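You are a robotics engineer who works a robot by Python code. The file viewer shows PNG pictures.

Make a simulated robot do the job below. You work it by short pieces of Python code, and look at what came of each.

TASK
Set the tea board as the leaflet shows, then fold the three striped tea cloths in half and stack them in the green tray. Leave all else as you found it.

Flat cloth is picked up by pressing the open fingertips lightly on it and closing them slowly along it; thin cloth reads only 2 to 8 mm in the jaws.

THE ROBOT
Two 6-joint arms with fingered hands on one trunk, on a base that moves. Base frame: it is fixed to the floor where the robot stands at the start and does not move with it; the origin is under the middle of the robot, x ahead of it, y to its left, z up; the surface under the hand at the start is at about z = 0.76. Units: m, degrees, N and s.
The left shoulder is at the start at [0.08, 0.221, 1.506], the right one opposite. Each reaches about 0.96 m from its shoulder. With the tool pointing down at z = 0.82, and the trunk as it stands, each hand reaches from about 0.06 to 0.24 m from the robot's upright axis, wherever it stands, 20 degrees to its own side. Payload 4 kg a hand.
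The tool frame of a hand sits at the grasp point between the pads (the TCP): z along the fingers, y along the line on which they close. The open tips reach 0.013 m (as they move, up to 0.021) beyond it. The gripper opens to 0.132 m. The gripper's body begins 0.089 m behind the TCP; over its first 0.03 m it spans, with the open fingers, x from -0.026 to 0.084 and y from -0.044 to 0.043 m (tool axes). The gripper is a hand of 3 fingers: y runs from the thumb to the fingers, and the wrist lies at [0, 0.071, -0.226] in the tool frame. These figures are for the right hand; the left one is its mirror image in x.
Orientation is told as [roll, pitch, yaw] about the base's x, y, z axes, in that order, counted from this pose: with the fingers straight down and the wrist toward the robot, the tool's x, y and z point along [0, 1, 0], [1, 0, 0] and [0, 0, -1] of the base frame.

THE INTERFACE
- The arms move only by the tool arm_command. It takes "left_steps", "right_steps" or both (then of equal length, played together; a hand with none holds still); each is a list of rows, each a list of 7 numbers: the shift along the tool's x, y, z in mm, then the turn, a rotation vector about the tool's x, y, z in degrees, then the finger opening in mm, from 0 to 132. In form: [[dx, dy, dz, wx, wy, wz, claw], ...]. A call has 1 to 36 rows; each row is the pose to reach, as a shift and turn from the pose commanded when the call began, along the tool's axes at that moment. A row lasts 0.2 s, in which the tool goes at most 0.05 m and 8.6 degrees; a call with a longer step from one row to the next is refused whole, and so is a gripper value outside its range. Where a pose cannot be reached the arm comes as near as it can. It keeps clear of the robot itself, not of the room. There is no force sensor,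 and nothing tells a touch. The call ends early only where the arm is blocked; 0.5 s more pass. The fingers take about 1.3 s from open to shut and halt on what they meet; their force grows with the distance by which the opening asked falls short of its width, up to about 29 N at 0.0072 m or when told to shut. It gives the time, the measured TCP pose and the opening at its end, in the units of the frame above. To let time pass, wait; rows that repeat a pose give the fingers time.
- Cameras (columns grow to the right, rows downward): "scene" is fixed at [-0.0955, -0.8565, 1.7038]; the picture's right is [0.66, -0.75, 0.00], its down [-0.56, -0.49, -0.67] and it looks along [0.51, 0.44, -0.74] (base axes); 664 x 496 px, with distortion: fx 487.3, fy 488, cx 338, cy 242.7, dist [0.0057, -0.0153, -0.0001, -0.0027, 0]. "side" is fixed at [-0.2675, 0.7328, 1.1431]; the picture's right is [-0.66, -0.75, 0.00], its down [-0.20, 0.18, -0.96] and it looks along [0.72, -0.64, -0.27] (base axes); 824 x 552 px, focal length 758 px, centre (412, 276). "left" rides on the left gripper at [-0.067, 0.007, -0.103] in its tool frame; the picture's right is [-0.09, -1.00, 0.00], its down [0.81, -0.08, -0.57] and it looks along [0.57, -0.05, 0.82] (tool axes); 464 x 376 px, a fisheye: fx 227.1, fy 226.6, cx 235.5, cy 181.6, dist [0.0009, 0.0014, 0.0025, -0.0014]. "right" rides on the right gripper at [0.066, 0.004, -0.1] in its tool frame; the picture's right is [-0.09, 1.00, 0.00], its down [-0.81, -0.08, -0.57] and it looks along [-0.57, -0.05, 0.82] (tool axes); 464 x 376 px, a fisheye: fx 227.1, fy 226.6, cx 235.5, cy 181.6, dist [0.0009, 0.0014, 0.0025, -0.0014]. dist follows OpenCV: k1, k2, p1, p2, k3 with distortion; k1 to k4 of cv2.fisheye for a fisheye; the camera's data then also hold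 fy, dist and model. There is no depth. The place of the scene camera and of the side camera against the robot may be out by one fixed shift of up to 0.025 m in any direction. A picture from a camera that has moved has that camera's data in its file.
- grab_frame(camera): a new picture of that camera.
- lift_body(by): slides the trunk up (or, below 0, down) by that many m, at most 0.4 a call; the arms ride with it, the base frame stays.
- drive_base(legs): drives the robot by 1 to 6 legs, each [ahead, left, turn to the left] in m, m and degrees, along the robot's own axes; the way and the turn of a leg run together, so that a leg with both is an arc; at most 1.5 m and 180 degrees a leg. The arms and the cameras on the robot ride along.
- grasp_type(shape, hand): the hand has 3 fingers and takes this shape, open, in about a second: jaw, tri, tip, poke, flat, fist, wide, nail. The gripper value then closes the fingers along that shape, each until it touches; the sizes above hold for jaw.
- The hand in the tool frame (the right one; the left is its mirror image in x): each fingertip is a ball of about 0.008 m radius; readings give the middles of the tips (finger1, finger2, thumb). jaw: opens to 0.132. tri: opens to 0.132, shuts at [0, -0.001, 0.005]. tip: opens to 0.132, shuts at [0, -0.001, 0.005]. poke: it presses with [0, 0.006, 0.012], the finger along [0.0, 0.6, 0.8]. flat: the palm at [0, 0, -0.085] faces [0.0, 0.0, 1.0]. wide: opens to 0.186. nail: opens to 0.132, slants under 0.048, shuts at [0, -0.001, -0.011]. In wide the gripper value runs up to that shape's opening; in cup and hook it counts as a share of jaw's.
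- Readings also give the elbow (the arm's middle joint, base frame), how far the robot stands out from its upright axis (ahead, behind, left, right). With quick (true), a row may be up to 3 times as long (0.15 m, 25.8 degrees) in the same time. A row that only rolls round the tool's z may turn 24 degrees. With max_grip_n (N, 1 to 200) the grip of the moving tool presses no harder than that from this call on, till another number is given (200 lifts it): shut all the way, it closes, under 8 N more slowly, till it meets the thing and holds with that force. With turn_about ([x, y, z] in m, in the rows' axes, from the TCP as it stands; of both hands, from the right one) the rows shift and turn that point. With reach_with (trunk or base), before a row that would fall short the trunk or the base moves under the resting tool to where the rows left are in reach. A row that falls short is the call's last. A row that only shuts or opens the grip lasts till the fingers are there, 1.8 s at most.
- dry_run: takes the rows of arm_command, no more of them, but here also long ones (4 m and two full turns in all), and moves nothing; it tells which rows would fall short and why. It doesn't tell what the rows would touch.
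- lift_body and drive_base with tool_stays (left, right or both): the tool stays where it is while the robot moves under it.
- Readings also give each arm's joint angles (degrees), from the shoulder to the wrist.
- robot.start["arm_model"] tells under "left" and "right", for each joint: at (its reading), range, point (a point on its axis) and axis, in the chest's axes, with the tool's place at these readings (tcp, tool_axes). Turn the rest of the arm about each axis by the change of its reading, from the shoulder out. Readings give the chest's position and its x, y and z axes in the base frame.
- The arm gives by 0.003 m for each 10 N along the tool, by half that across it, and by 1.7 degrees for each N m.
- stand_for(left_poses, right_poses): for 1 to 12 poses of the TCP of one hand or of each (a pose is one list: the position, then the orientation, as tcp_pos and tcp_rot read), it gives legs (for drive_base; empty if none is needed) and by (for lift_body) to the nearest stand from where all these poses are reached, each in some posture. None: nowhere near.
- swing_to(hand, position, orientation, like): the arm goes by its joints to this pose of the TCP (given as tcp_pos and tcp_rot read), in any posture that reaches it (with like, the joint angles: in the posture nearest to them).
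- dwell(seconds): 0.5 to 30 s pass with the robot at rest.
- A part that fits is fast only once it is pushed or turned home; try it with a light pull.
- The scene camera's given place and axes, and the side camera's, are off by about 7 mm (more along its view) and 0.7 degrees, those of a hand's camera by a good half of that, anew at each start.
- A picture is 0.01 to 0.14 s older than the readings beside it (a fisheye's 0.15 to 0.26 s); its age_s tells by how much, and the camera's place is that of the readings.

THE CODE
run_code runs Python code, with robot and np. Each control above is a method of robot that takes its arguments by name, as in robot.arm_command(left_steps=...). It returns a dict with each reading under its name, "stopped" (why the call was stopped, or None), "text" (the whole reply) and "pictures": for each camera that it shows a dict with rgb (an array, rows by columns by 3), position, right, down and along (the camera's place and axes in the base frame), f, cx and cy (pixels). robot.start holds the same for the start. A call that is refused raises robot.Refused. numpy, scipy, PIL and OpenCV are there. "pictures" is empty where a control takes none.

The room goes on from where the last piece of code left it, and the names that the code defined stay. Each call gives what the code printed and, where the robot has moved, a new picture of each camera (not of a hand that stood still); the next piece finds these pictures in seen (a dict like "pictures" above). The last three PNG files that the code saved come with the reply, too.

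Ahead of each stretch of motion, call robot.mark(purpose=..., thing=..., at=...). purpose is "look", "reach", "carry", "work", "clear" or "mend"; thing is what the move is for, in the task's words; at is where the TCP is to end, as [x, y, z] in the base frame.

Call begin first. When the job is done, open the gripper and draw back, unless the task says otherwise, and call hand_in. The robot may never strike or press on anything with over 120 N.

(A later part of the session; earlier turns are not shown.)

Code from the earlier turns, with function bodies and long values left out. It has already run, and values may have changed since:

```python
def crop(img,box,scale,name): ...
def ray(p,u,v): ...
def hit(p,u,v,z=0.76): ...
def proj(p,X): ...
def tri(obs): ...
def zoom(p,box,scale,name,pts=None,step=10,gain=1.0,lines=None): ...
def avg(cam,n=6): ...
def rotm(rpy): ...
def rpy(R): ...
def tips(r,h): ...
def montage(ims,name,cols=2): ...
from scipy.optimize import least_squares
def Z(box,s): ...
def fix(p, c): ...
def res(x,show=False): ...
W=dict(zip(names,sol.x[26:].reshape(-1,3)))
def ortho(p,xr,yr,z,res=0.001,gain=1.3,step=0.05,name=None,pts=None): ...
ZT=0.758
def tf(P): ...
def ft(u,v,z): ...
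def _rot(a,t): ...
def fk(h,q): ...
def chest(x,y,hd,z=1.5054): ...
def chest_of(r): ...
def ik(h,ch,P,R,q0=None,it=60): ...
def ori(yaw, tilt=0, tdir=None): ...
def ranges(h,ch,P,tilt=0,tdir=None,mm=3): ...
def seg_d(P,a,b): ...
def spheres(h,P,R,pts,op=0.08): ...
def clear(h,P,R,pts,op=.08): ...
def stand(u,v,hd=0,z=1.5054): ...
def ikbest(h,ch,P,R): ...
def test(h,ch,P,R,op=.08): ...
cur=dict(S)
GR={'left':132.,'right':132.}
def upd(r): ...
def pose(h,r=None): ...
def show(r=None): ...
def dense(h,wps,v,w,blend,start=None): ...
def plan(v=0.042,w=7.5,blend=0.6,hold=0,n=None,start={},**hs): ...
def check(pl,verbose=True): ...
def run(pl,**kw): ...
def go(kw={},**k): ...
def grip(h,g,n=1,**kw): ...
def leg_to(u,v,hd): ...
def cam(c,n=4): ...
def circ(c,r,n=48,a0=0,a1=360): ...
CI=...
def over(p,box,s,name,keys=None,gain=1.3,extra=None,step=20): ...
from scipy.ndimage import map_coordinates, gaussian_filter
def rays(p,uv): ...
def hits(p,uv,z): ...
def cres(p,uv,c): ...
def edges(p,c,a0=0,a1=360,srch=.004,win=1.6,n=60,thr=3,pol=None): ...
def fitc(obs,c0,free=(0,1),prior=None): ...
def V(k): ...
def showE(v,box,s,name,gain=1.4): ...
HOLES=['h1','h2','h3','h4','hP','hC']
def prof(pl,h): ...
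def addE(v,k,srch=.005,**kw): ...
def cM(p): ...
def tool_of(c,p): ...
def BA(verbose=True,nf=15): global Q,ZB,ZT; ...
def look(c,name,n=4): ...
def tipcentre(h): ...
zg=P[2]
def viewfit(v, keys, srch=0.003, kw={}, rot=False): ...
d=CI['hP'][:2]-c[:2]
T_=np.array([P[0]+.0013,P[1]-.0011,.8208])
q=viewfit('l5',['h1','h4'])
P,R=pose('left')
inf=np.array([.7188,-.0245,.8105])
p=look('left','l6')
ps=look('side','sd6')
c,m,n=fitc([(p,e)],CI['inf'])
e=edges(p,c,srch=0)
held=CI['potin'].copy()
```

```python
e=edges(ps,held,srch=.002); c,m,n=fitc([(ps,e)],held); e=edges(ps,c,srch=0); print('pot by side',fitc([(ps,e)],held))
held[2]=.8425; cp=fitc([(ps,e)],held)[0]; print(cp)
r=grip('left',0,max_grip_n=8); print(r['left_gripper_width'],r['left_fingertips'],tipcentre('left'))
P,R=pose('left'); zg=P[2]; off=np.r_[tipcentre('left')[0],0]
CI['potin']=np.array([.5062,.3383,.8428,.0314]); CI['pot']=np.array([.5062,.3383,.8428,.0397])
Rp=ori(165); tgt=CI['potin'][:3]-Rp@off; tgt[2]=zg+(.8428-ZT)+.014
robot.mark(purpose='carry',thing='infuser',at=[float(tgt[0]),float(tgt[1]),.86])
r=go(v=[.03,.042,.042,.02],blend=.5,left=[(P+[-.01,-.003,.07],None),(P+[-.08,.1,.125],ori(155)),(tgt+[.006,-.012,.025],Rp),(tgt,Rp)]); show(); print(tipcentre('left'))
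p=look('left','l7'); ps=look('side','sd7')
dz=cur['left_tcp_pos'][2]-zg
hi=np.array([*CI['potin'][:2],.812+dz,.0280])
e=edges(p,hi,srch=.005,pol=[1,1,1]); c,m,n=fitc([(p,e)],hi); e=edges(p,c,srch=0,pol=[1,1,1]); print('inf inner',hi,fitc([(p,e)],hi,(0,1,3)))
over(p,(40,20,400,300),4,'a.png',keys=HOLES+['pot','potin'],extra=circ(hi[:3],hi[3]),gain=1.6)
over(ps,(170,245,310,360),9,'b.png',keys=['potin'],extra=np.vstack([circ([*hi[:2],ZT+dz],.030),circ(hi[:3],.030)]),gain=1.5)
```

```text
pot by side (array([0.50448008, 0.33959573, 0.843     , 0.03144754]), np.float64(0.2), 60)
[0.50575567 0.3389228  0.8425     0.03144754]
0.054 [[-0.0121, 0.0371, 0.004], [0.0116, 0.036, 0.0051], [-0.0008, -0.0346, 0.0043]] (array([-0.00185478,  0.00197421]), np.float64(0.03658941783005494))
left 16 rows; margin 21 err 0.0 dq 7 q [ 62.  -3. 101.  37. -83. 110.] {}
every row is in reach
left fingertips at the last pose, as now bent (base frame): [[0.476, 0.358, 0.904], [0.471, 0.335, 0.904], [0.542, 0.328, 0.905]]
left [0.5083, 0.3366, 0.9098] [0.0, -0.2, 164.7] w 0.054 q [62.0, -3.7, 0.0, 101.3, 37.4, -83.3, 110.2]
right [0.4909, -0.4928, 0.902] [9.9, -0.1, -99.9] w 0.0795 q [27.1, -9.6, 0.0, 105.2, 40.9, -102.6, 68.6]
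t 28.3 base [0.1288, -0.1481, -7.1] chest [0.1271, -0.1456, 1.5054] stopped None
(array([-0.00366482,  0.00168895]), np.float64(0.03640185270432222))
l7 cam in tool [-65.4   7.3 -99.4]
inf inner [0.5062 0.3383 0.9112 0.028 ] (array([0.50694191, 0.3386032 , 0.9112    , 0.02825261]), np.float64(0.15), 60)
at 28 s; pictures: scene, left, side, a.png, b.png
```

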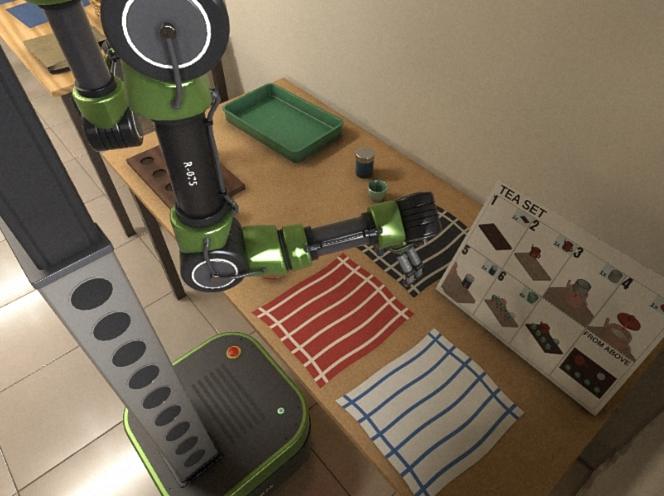

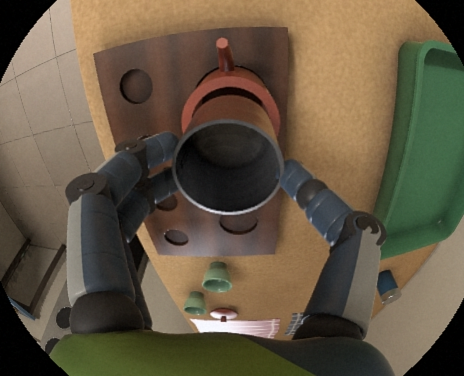

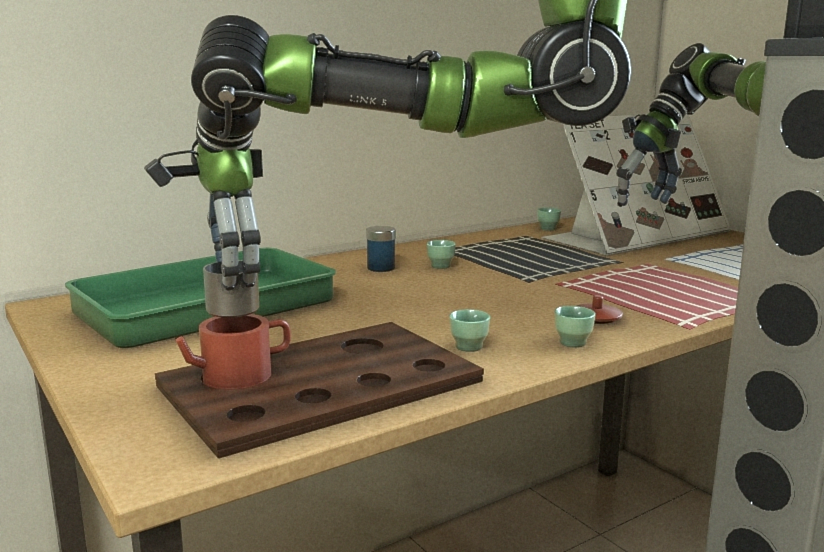

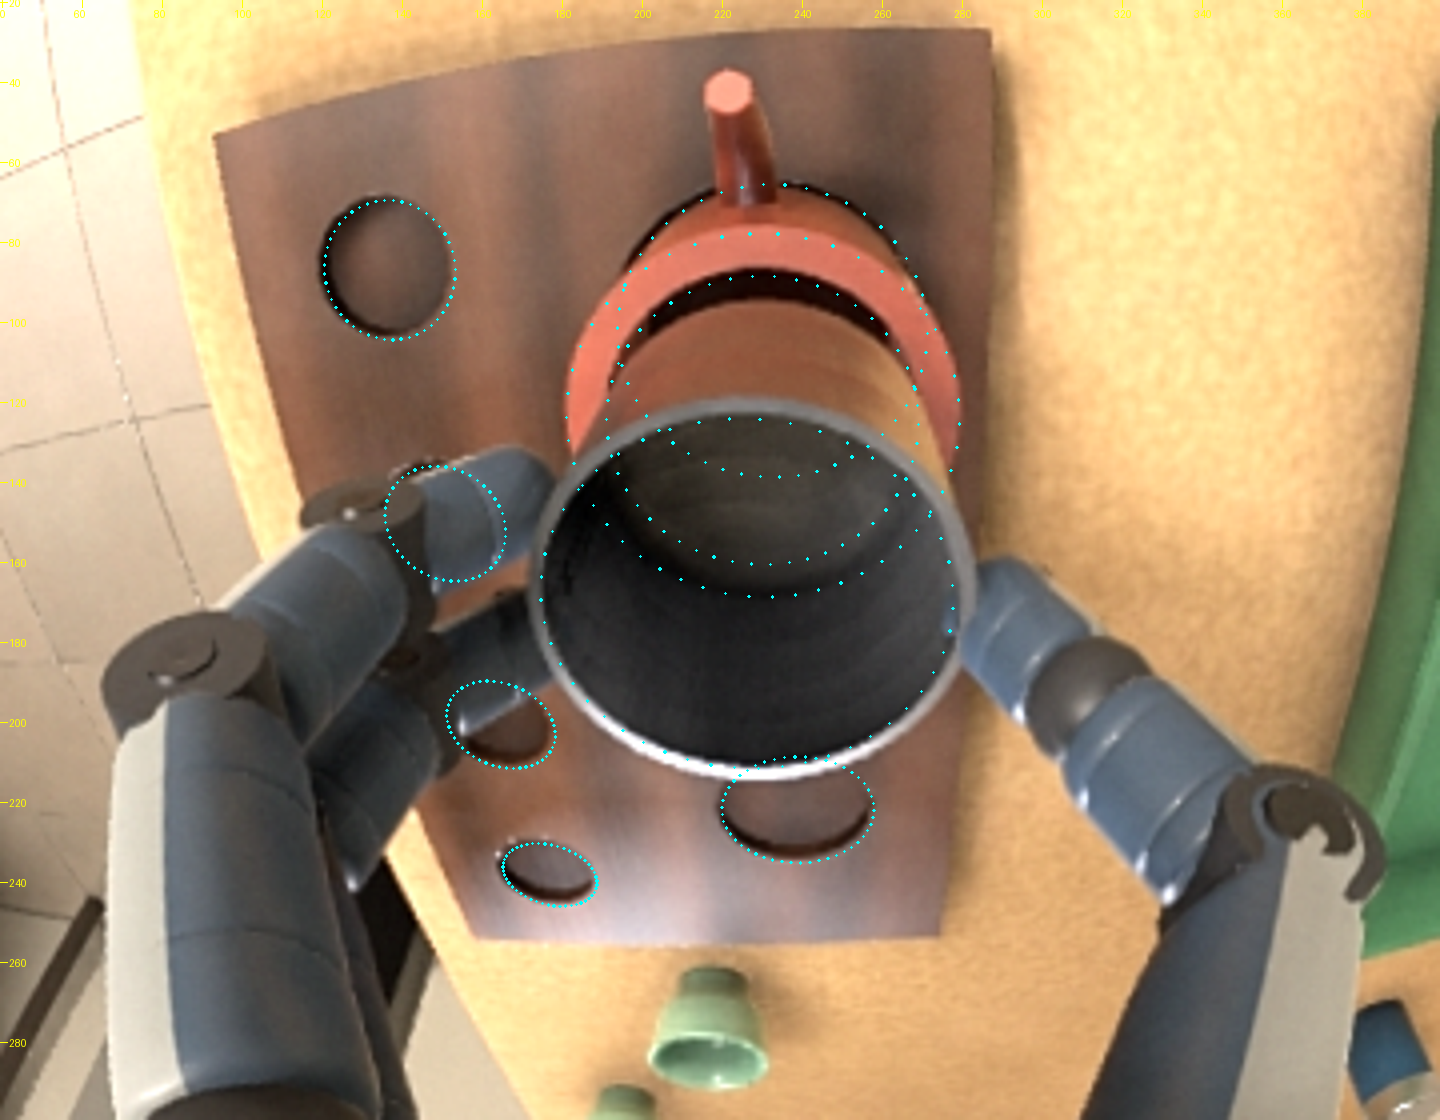

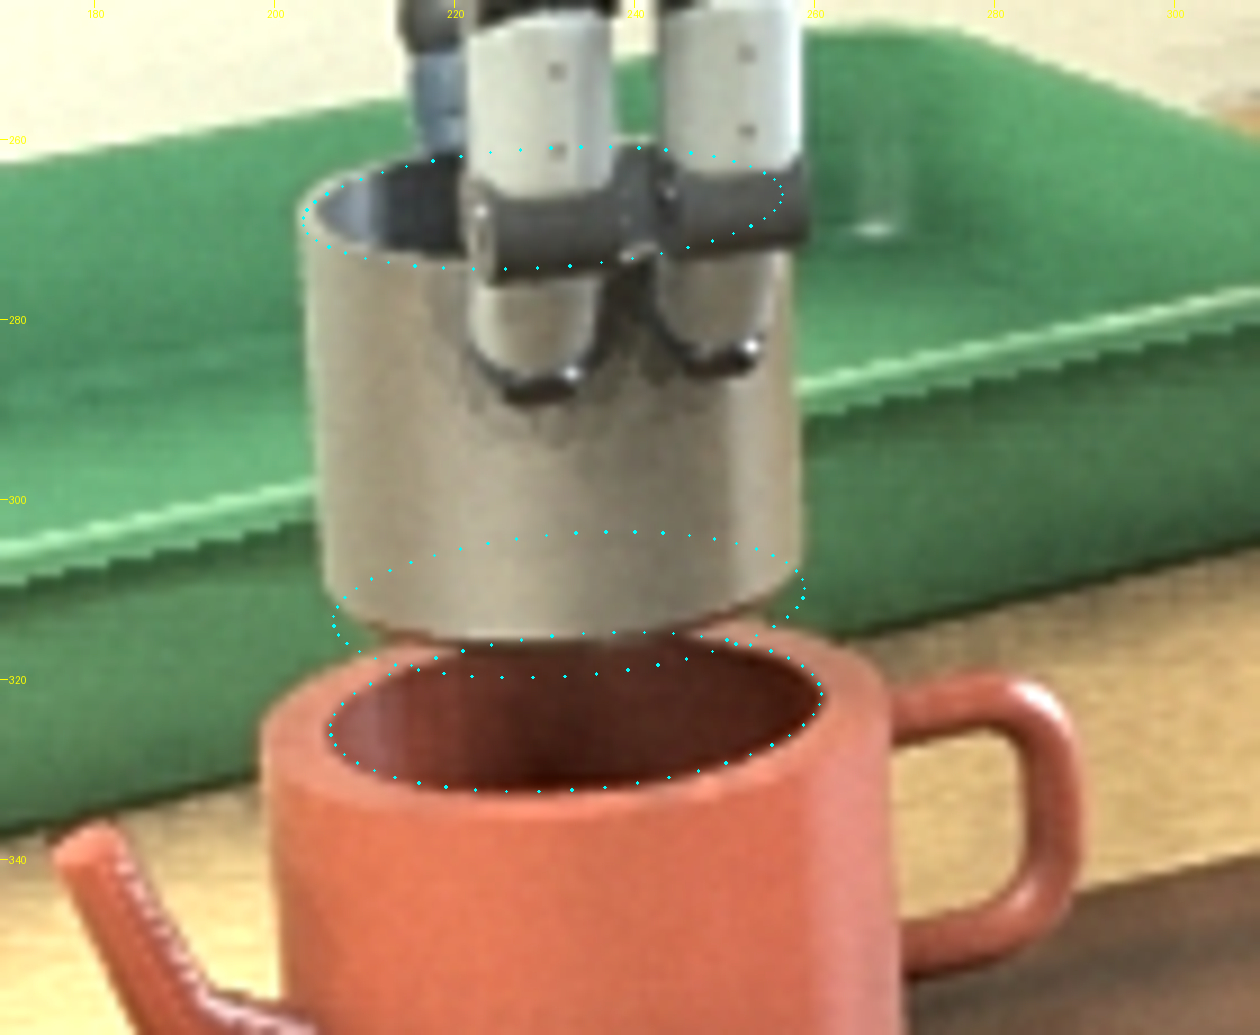

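```python
e1=edges(p,CI['pot'],a0=-10,a1=160,srch=.003); c1=fitc([(p,e1)],CI['pot'])[0]; e1=edges(p,c1,a0=-10,a1=160,srch=0); e2=edges(p,[*c1[:3],.0314],a0=30,a1=125,srch=0)
print('pot',fitc([(p,e1)],CI['pot']),fitc([(p,e2)],CI['potin']))
print('inf top',fitc([(p,e)],[*hi[:3],.0282]))
hb=np.array([*hi[:2],ZT+dz+.004,.030]); eb=edges(p,hb,a0=20,a1=135,srch=.003); print('inf bottom',fitc([(p,eb)],hb))
# the infuser's bottom as seen when it stood on the table
p6=V('l6'); hb6=np.array([.7177,-.0232,ZT+.004,.030]); eb6=edges(p6,hb6,a0=10,a1=110,srch=.003); print('on table',fitc([(p6,eb6)],hb6))
def sil(p,row,u0,u1):
    g=np.abs(np.diff(gaussian_filter(p['rgb'][row-2:row+3].astype(float).mean(0),(.5,0)),axis=0)).sum(1); i=u0+g[u0:u1].argmax(); a,b,c=g[i-1:i+2]; return i+.5+.5*(a-c)/(a-2*b+c)
for row,z in((280,.895),(292,.883)):
    l,rr_=sil(ps,row,199,209),sil(ps,row,254,263); pr=proj(ps,circ([*CI['potin'][:2],z],.03,200)); print(row,l,rr_,(l+rr_)/2,(pr[:,0].min()+pr[:,0].max())/2,pr[pr[:,0].argmin(),1],pr[pr[:,0].argmax(),1])
```

```text
pot (array([0.50647889, 0.3398651 , 0.8428    , 0.0397    ]), np.float64(0.15), 56) (array([0.50660507, 0.33970446, 0.8428    , 0.0314    ]), np.float64(0.17), 60)
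inf top (array([0.50693922, 0.33863552, 0.9112    , 0.0282    ]), np.float64(0.19), 60)
inf bottom (array([0.50727065, 0.33945486, 0.86155637, 0.03      ]), np.float64(0.18), 60)
on table (array([ 0.71750384, -0.0227405 ,  0.76235637,  0.03      ]), np.float64(0.2), 58)
280 203.40034037994187 254.30198122456048 228.85116080225117 230.68782594914643 282.62570762496944 279.54793459450997
292 204.3039886084896 258.536912877405 231.42045074294728 231.34424966440764 292.58151457016925 289.3736777568838
at 28 s; pictures: none, as the robot has not moved
```

```python
P,R=pose('left'); T_=np.array([P[0]-.0006,P[1]+.0008,.8575])
r=go(v=[.010,.012],blend=.3,left=[(T_+[0,0,.040],R),(T_,None)]); show(); print(tipcentre('left'))
ps=look('side','sd8'); over(ps,(170,280,310,400),8,'b.png',keys=['potin','hP'],gain=1.5)
```

```text
left 7 rows; margin 32 err 0.0 dq 2 q [ 62.  -3.  91.  38. -76. 105.] {}
every row is in reach
left fingertips at the last pose, as now bent (base frame): [[0.476, 0.359, 0.852], [0.471, 0.335, 0.852], [0.542, 0.328, 0.853]]
left [0.5081, 0.3377, 0.8576] [0.0, -0.2, 164.7] w 0.054 q [62.1, -3.2, 0.0, 92.0, 38.3, -76.5, 104.8]
right [0.4909, -0.4928, 0.902] [9.9, -0.1, -99.9] w 0.0795 q [27.1, -9.6, 0.0, 105.2, 40.9, -102.6, 68.6]
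t 30.0 base [0.1288, -0.1481, -7.1] chest [0.1271, -0.1455, 1.5054] stopped None
(array([-0.00366482,  0.00168895]), np.float64(0.03640185270432222))
at 30 s; pictures: scene, left, side, b.png
```

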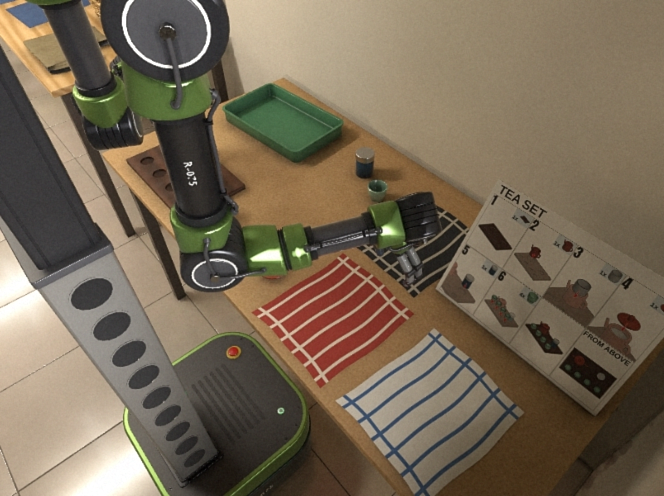

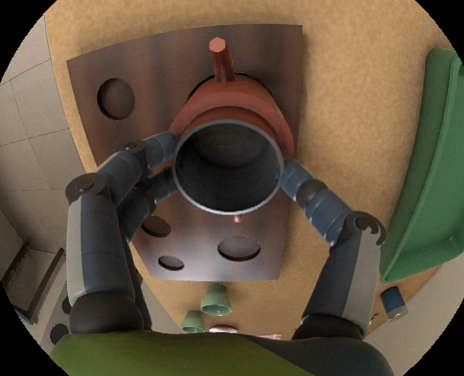

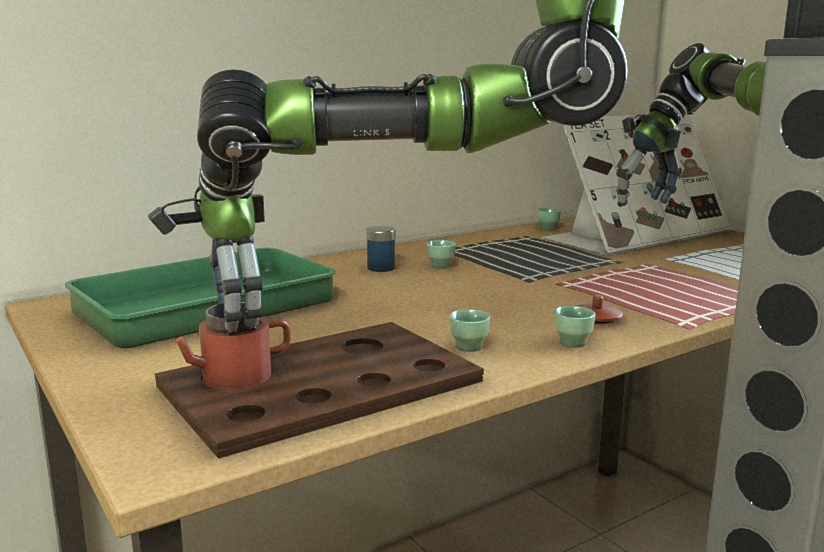

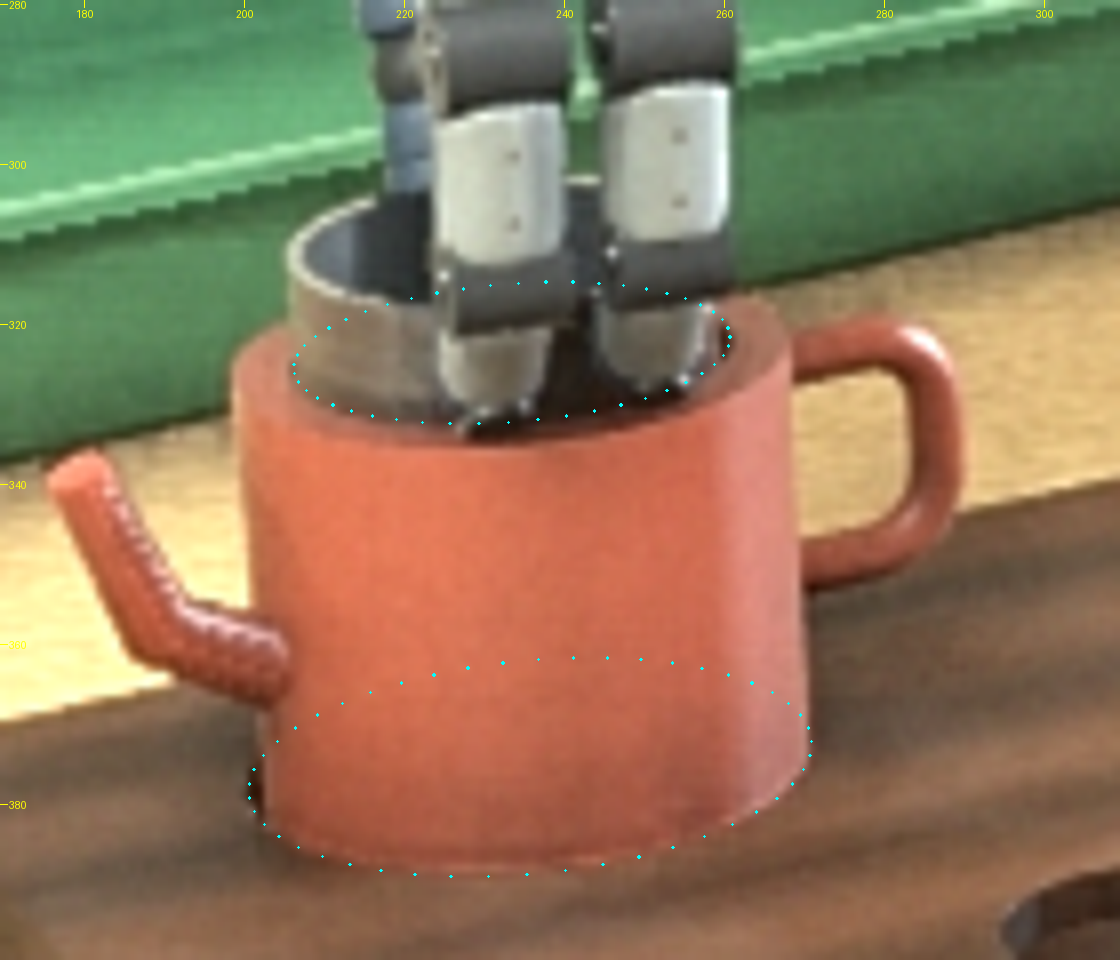

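```python
P,R=pose('left')
robot.mark(purpose='clear',thing='infuser',at=[float(P[0]),float(P[1]),.90])
r=upd(robot.arm_command(left_steps=[[0,0,0,0,0,0,g] for g in (56,60,70)])); GR['left']=70.; show()
ps=look('side','sd9'); p=look('left','l9'); zoom(p,(130,30,330,230),5,'a.png',gain=1.6)
```

```text
left [0.5084, 0.3373, 0.8568] [0.0, -0.2, 164.7] w 0.0693 q [62.1, -3.2, 0.0, 91.9, 38.3, -76.3, 104.7]
right [0.4909, -0.4928, 0.902] [9.9, -0.1, -99.9] w 0.0795 q [27.1, -9.6, 0.0, 105.2, 40.9, -102.6, 68.6]
t 31.2 base [0.1288, -0.1481, -7.1] chest [0.1271, -0.1456, 1.5054] stopped None
l9 cam in tool [-65.3   7.1 -99.5]
at 31 s; pictures: scene, left, side, a.png
```

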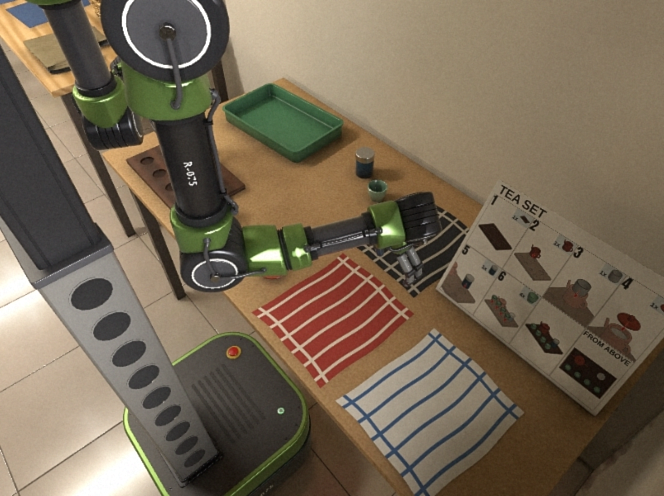

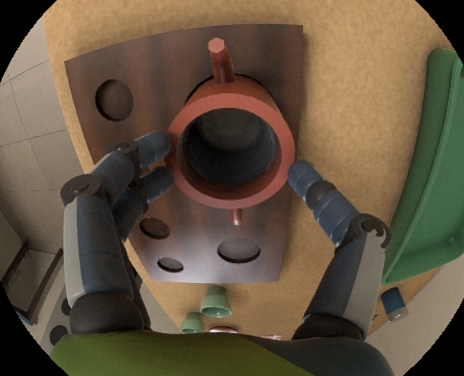

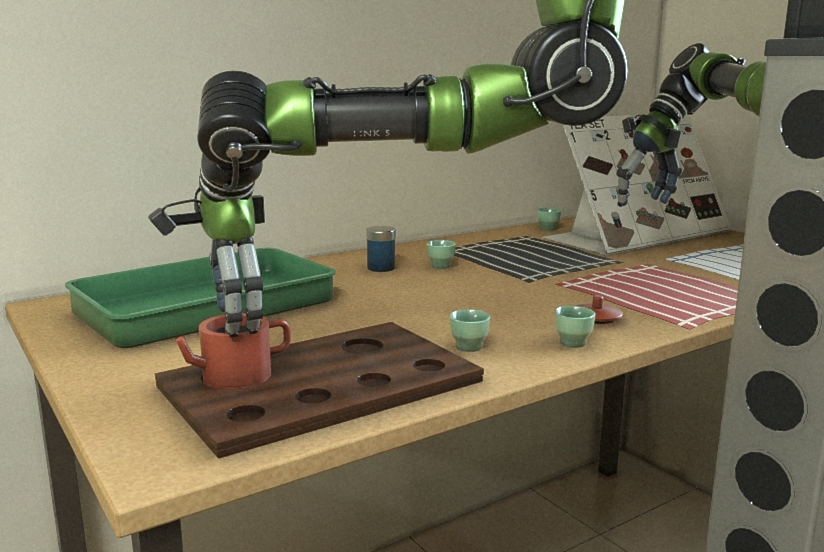

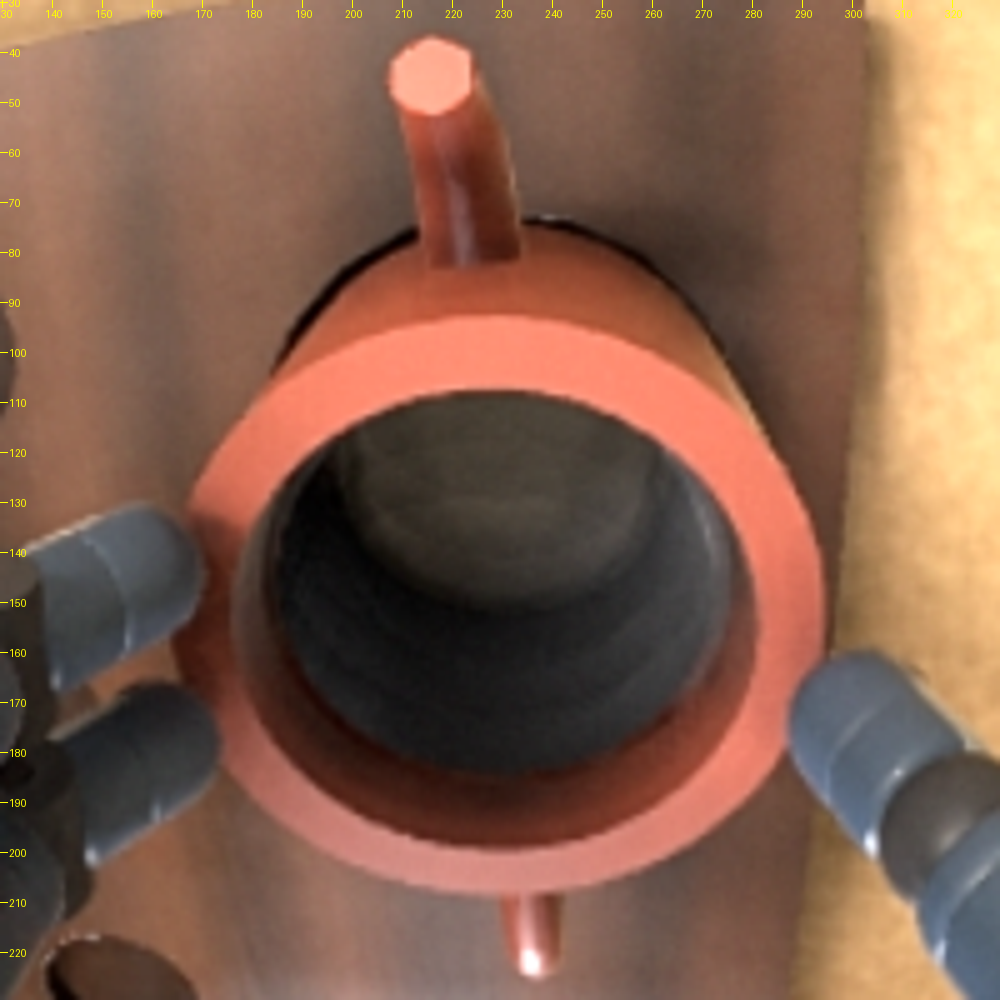

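```python
e=edges(p,CI['potin'],srch=.003); c=fitc([(p,e)],CI['potin'])[0]; e=edges(p,c,srch=0); print('pot in',fitc([(p,e)],CI['potin']),fitc([(p,e)],CI['potin'],(0,1,2)))
e=edges(p,[*c[:2],.832,.0282],srch=.003,a0=200,a1=330); print('inf top z',fitc([(p,e)],[*c[:2],.832,.0282],(2,)))
P,R=pose('left'); kn=np.array([.3785,-.2105,.7915]); Rk=ori(100); kt=kn-Rk@[0,.002,0]
robot.mark(purpose='reach',thing='lid',at=kt.tolist())
r=go(v=[.03,.042,.042,.042,.022],blend=.5,left=[(P+[0.005,-.01,.035],None,68),((.55,.12,.895),ori(145),55),((.49,-.10,.885),ori(120),45),(kt+[.005,.005,.06],Rk,40),(kt,Rk,38)]); show()
p=look('left','l10'); ps=look('side','sd10')
e=edges(p,CI['lid'],srch=.005); c=fitc([(p,e)],CI['lid'])[0]; e=edges(p,c,srch=0); print(fitc([(p,e)],c,(0,1,3)))
zoom(p,(130,70,340,250),6,'a.png',e,step=20,gain=1.5)
zoom(ps,(560,260,640,335),12,'b.png',gain=1.5)
```

```text
pot in (array([0.50722921, 0.33918056, 0.8428    , 0.0314    ]), np.float64(0.2), 59) (array([0.50726424, 0.33936025, 0.84317394, 0.0314    ]), np.float64(0.15), 59)
inf top z (array([0.50724409, 0.33920592, 0.83004117, 0.0282    ]), np.float64(0.33), 60)
left 21 rows; margin 26 err 0.0 dq 9 q [-49. -18.  93.  23. -41. 144.] {}
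every row is in reach
left fingertips at the last pose, as now bent (base frame): [[0.385, -0.168, 0.785], [0.361, -0.172, 0.785], [0.388, -0.256, 0.786]]
left [0.3806, -0.213, 0.7906] [-0.3, -0.1, 100.3] w 0.0396 q [-49.8, -17.6, 0.0, 93.5, 22.0, -40.2, 145.0]
right [0.4906, -0.4935, 0.9019] [9.9, -0.1, -99.9] w 0.0795 q [27.1, -9.6, 0.0, 105.2, 40.9, -102.6, 68.6]
t 36.5 base [0.1288, -0.1481, -7.1] chest [0.1266, -0.1466, 1.5054] stopped None
l10 cam in tool [-62.2   7.8 -97.2]
(array([ 0.3776567 , -0.2088991 ,  0.77009741,  0.03776763]), np.float64(0.25), 49)
at 37 s; pictures: scene, left, side, a.png, b.png
```

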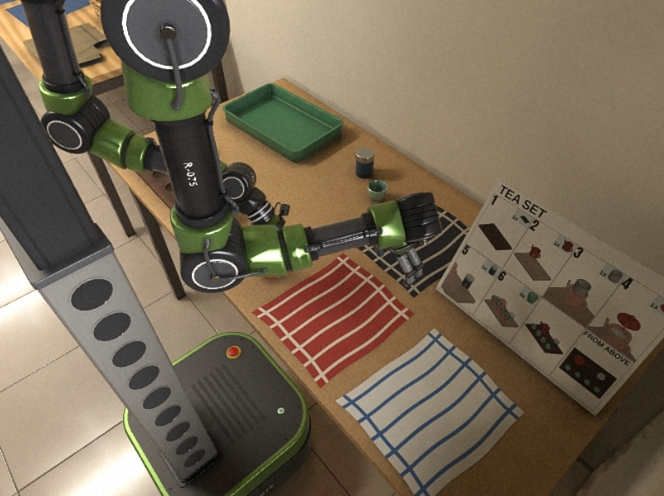

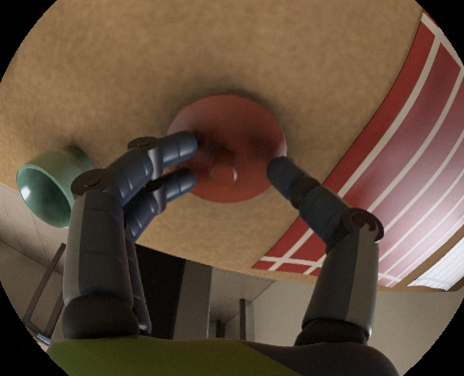

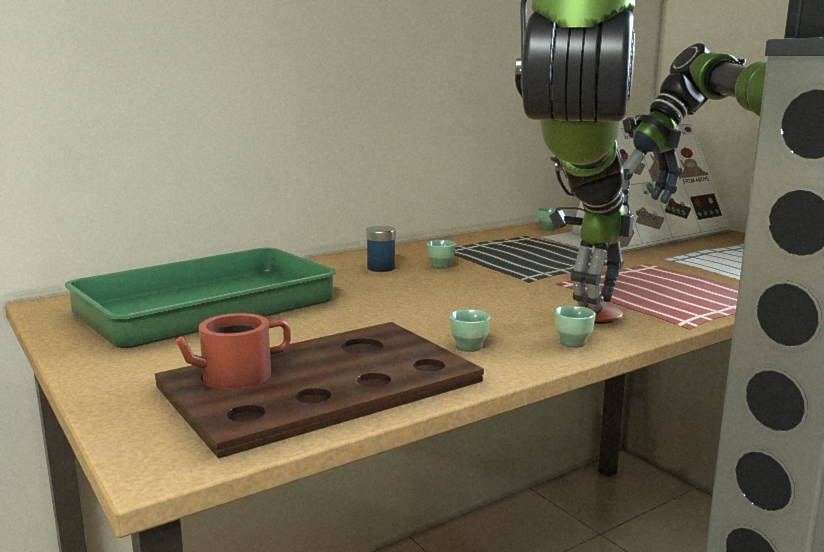

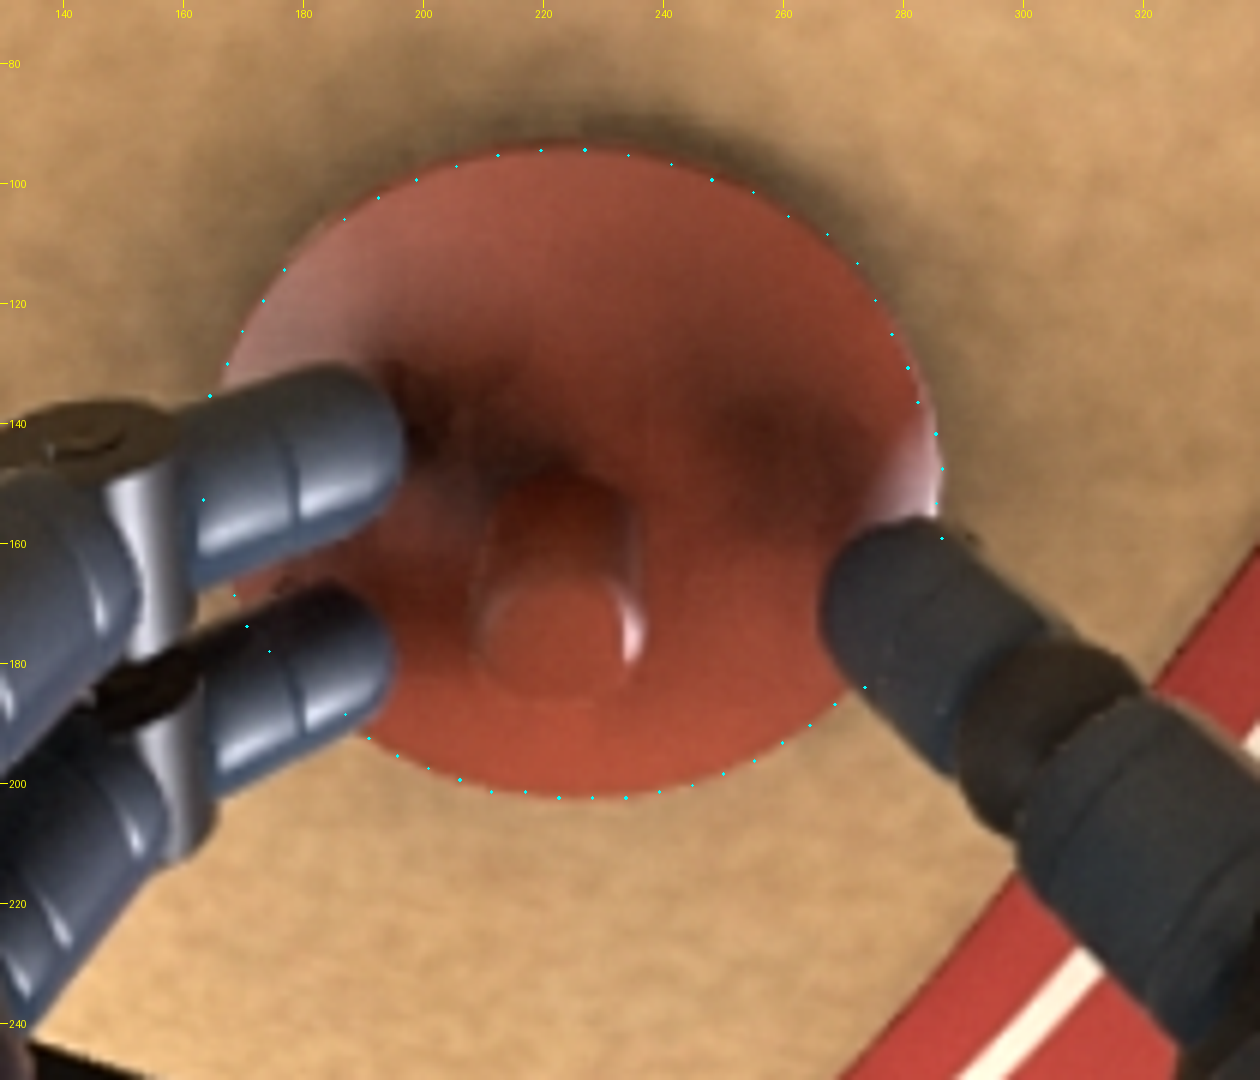

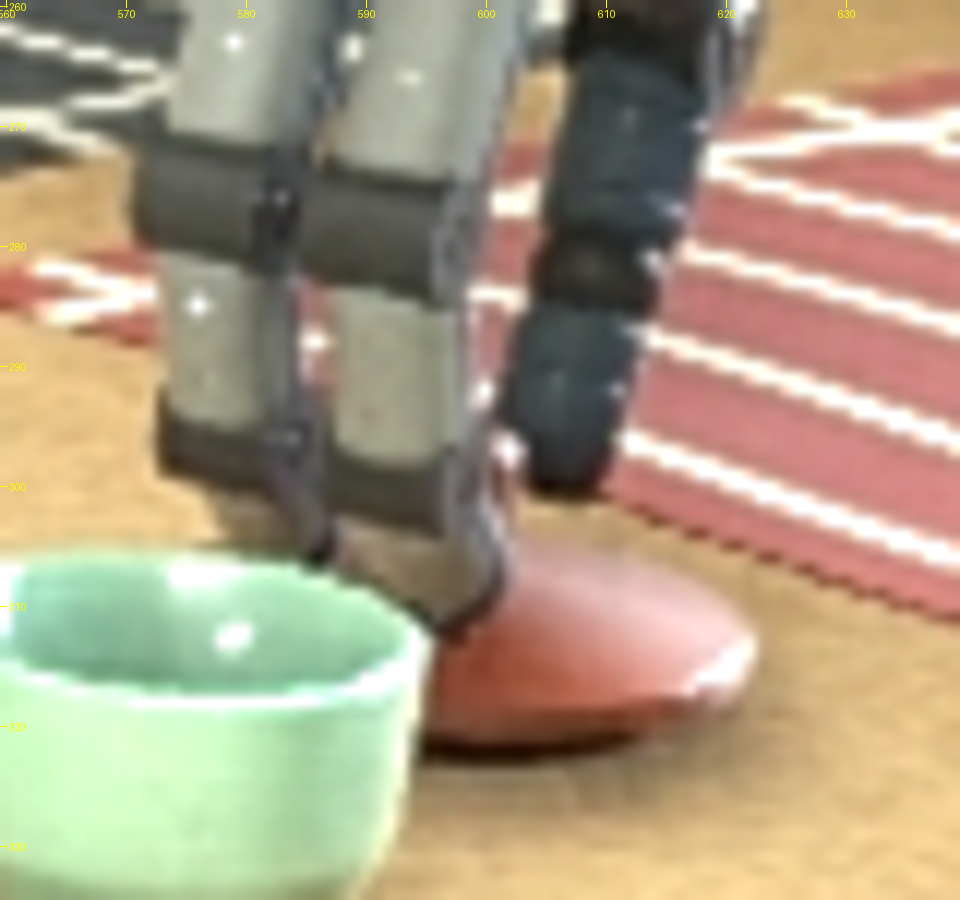

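```python
r=upd(robot.arm_command(left_steps=[[1.0,1.0,0,0,0,0,30],[1.7,1.7,0,0,0,0,22],[1.7,1.7,0,0,0,0,0]],max_grip_n=7)); GR['left']=0.; show(); print(r['left_fingertips'])
p=look('left','l11'); ps=look('side','sd11')
e=edges(p,CI['lid'],srch=.005); c=fitc([(p,e)],CI['lid'])[0]; e=edges(p,c,srch=0); print(fitc([(p,e)],c,(0,1,3))); lid0=fitc([(p,e)],c)[0]
montage([zoom(p,(150,80,310,220),6,'a0.jpg',e,step=20,gain=1.5),zoom(ps,(565,265,635,335),12,'a0.jpg',gain=1.5)],'a.png')
```

```text
left [0.3787, -0.2111, 0.7906] [-0.3, -0.1, 100.3] w 0.0078 q [-50.0, -17.9, 0.0, 93.8, 21.9, -40.1, 145.2]
right [0.4906, -0.4935, 0.9018] [9.9, -0.1, -99.9] w 0.0795 q [27.1, -9.6, 0.0, 105.2, 40.9, -102.6, 68.6]
t 38.9 base [0.1288, -0.1481, -7.1] chest [0.1266, -0.1467, 1.5054] stopped None
[[-0.012, 0.0107, 0.0049], [0.0123, 0.0101, 0.0049], [-0.0003, -0.0136, 0.0037]]
l11 cam in tool [-62.2   7.9 -97.3]
(array([ 0.37811479, -0.20933199,  0.77009741,  0.03774396]), np.float64(0.24), 48)
at 39 s; pictures: scene, left, side, a.png
```

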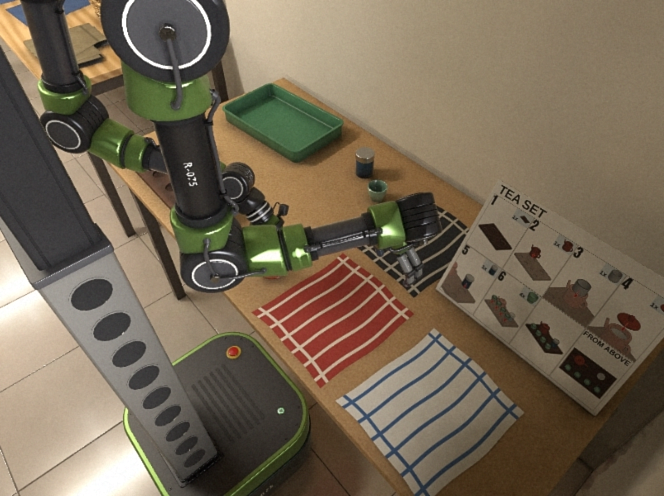

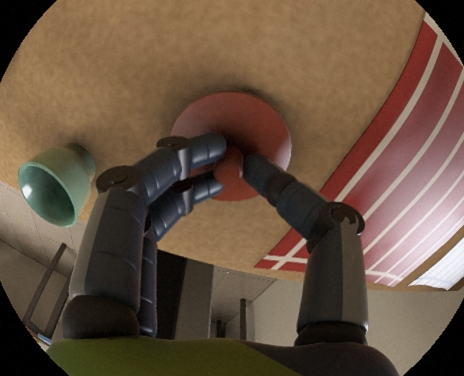

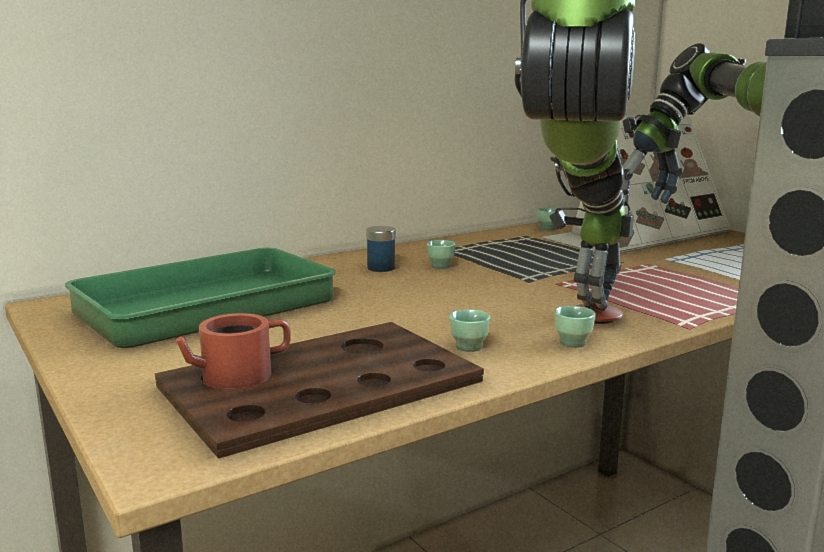

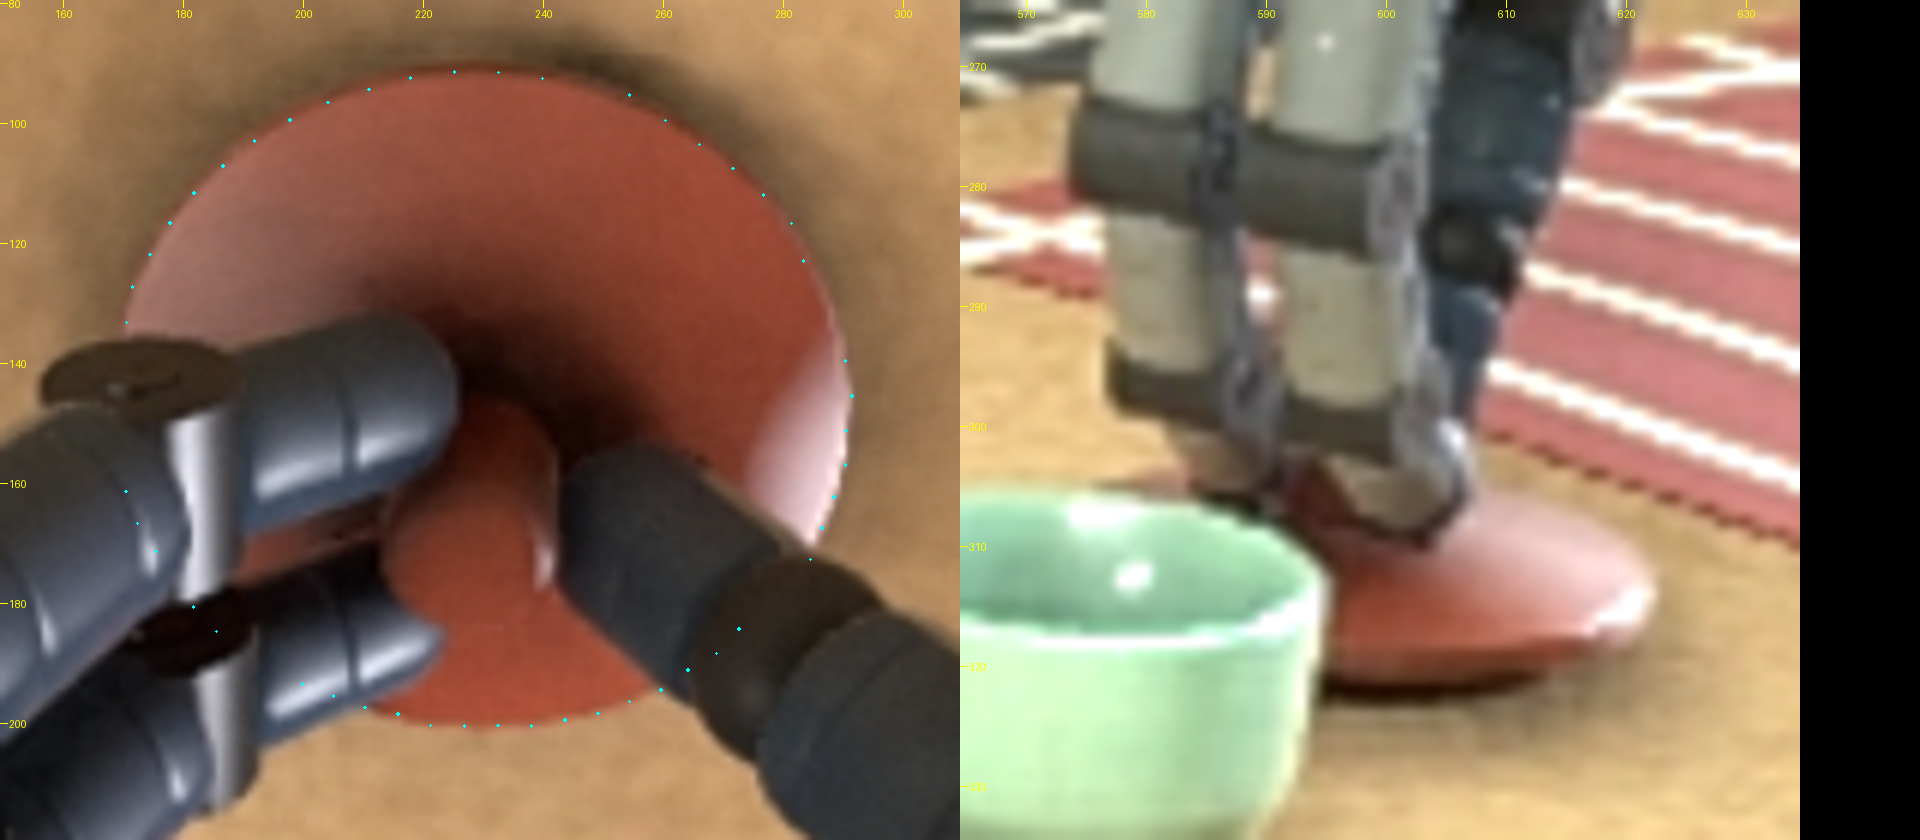

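```python
P,R=pose('left'); zg=P[2]; Rp=ori(165); tgt=np.array([.5081,.3383,zg+(.8428-ZT)+.012])
robot.mark(purpose='carry',thing='lid',at=[.5081,.3383,.867])
r=go(v=[.025,.04,.04,.04,.018],blend=.5,left=[(P+[.008,0,.06],None),((.49,-.10,.895),ori(120)),((.55,.12,.912),ori(145)),(tgt+[.002,-.012,.022],Rp),(tgt,Rp)]); show(); print(r['left_fingertips'])
p=look('left','l12'); ps=look('side','sd12')
dz=cur['left_tcp_pos'][2]-zg
hl=np.array([*CI['potin'][:2],lid0[2]+dz,.0378])
e=edges(p,hl,srch=.004); c=fitc([(p,e)],hl)[0]; e=edges(p,c,srch=0); print('lid',hl,fitc([(p,e)],hl),fitc([(p,e)],hl,(0,1,2)))
over(p,(140,40,330,220),6,'a.png',keys=['pot','potin'],extra=e[:0].reshape(0,3) if False else circ(hl[:3],hl[3]),gain=1.6)
over(ps,(170,255,310,360),9,'b.png',keys=['potin'],extra=np.vstack([circ([*hl[:2],ZT+dz],.030),circ(hl[:3],.0378)]),gain=1.5)
```

```text
left 21 rows; margin 26 err 0.0 dq 8 q [ 62.  -3.  96.  38. -80. 108.] {}
every row is in reach
left fingertips at the last pose, as now bent (base frame): [[0.502, 0.353, 0.881], [0.496, 0.329, 0.881], [0.522, 0.335, 0.882]]
left [0.5091, 0.3379, 0.8863] [-0.1, 0.0, 165.0] w 0.0075 q [62.1, -3.6, 0.0, 97.2, 37.8, -79.9, 107.9]
right [0.4909, -0.4928, 0.902] [9.9, -0.1, -99.9] w 0.0795 q [27.1, -9.6, 0.0, 105.2, 40.9, -102.6, 68.6]
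t 44.2 base [0.1288, -0.1481, -7.1] chest [0.1271, -0.1454, 1.5054] stopped None
[[-0.012, 0.0107, 0.0049], [0.0123, 0.0101, 0.0049], [0.0, -0.0124, 0.0043]]
l12 cam in tool [-65.3   7.1 -99.4]
lid [0.5062     0.3383     0.86579741 0.0378    ] (array([0.50736733, 0.33904244, 0.86579741, 0.0378    ]), np.float64(0.4), 44) (array([0.50748069, 0.33924516, 0.86653441, 0.0378    ]), np.float64(0.34), 44)
at 44 s; pictures: scene, left, side, a.png, b.png
```

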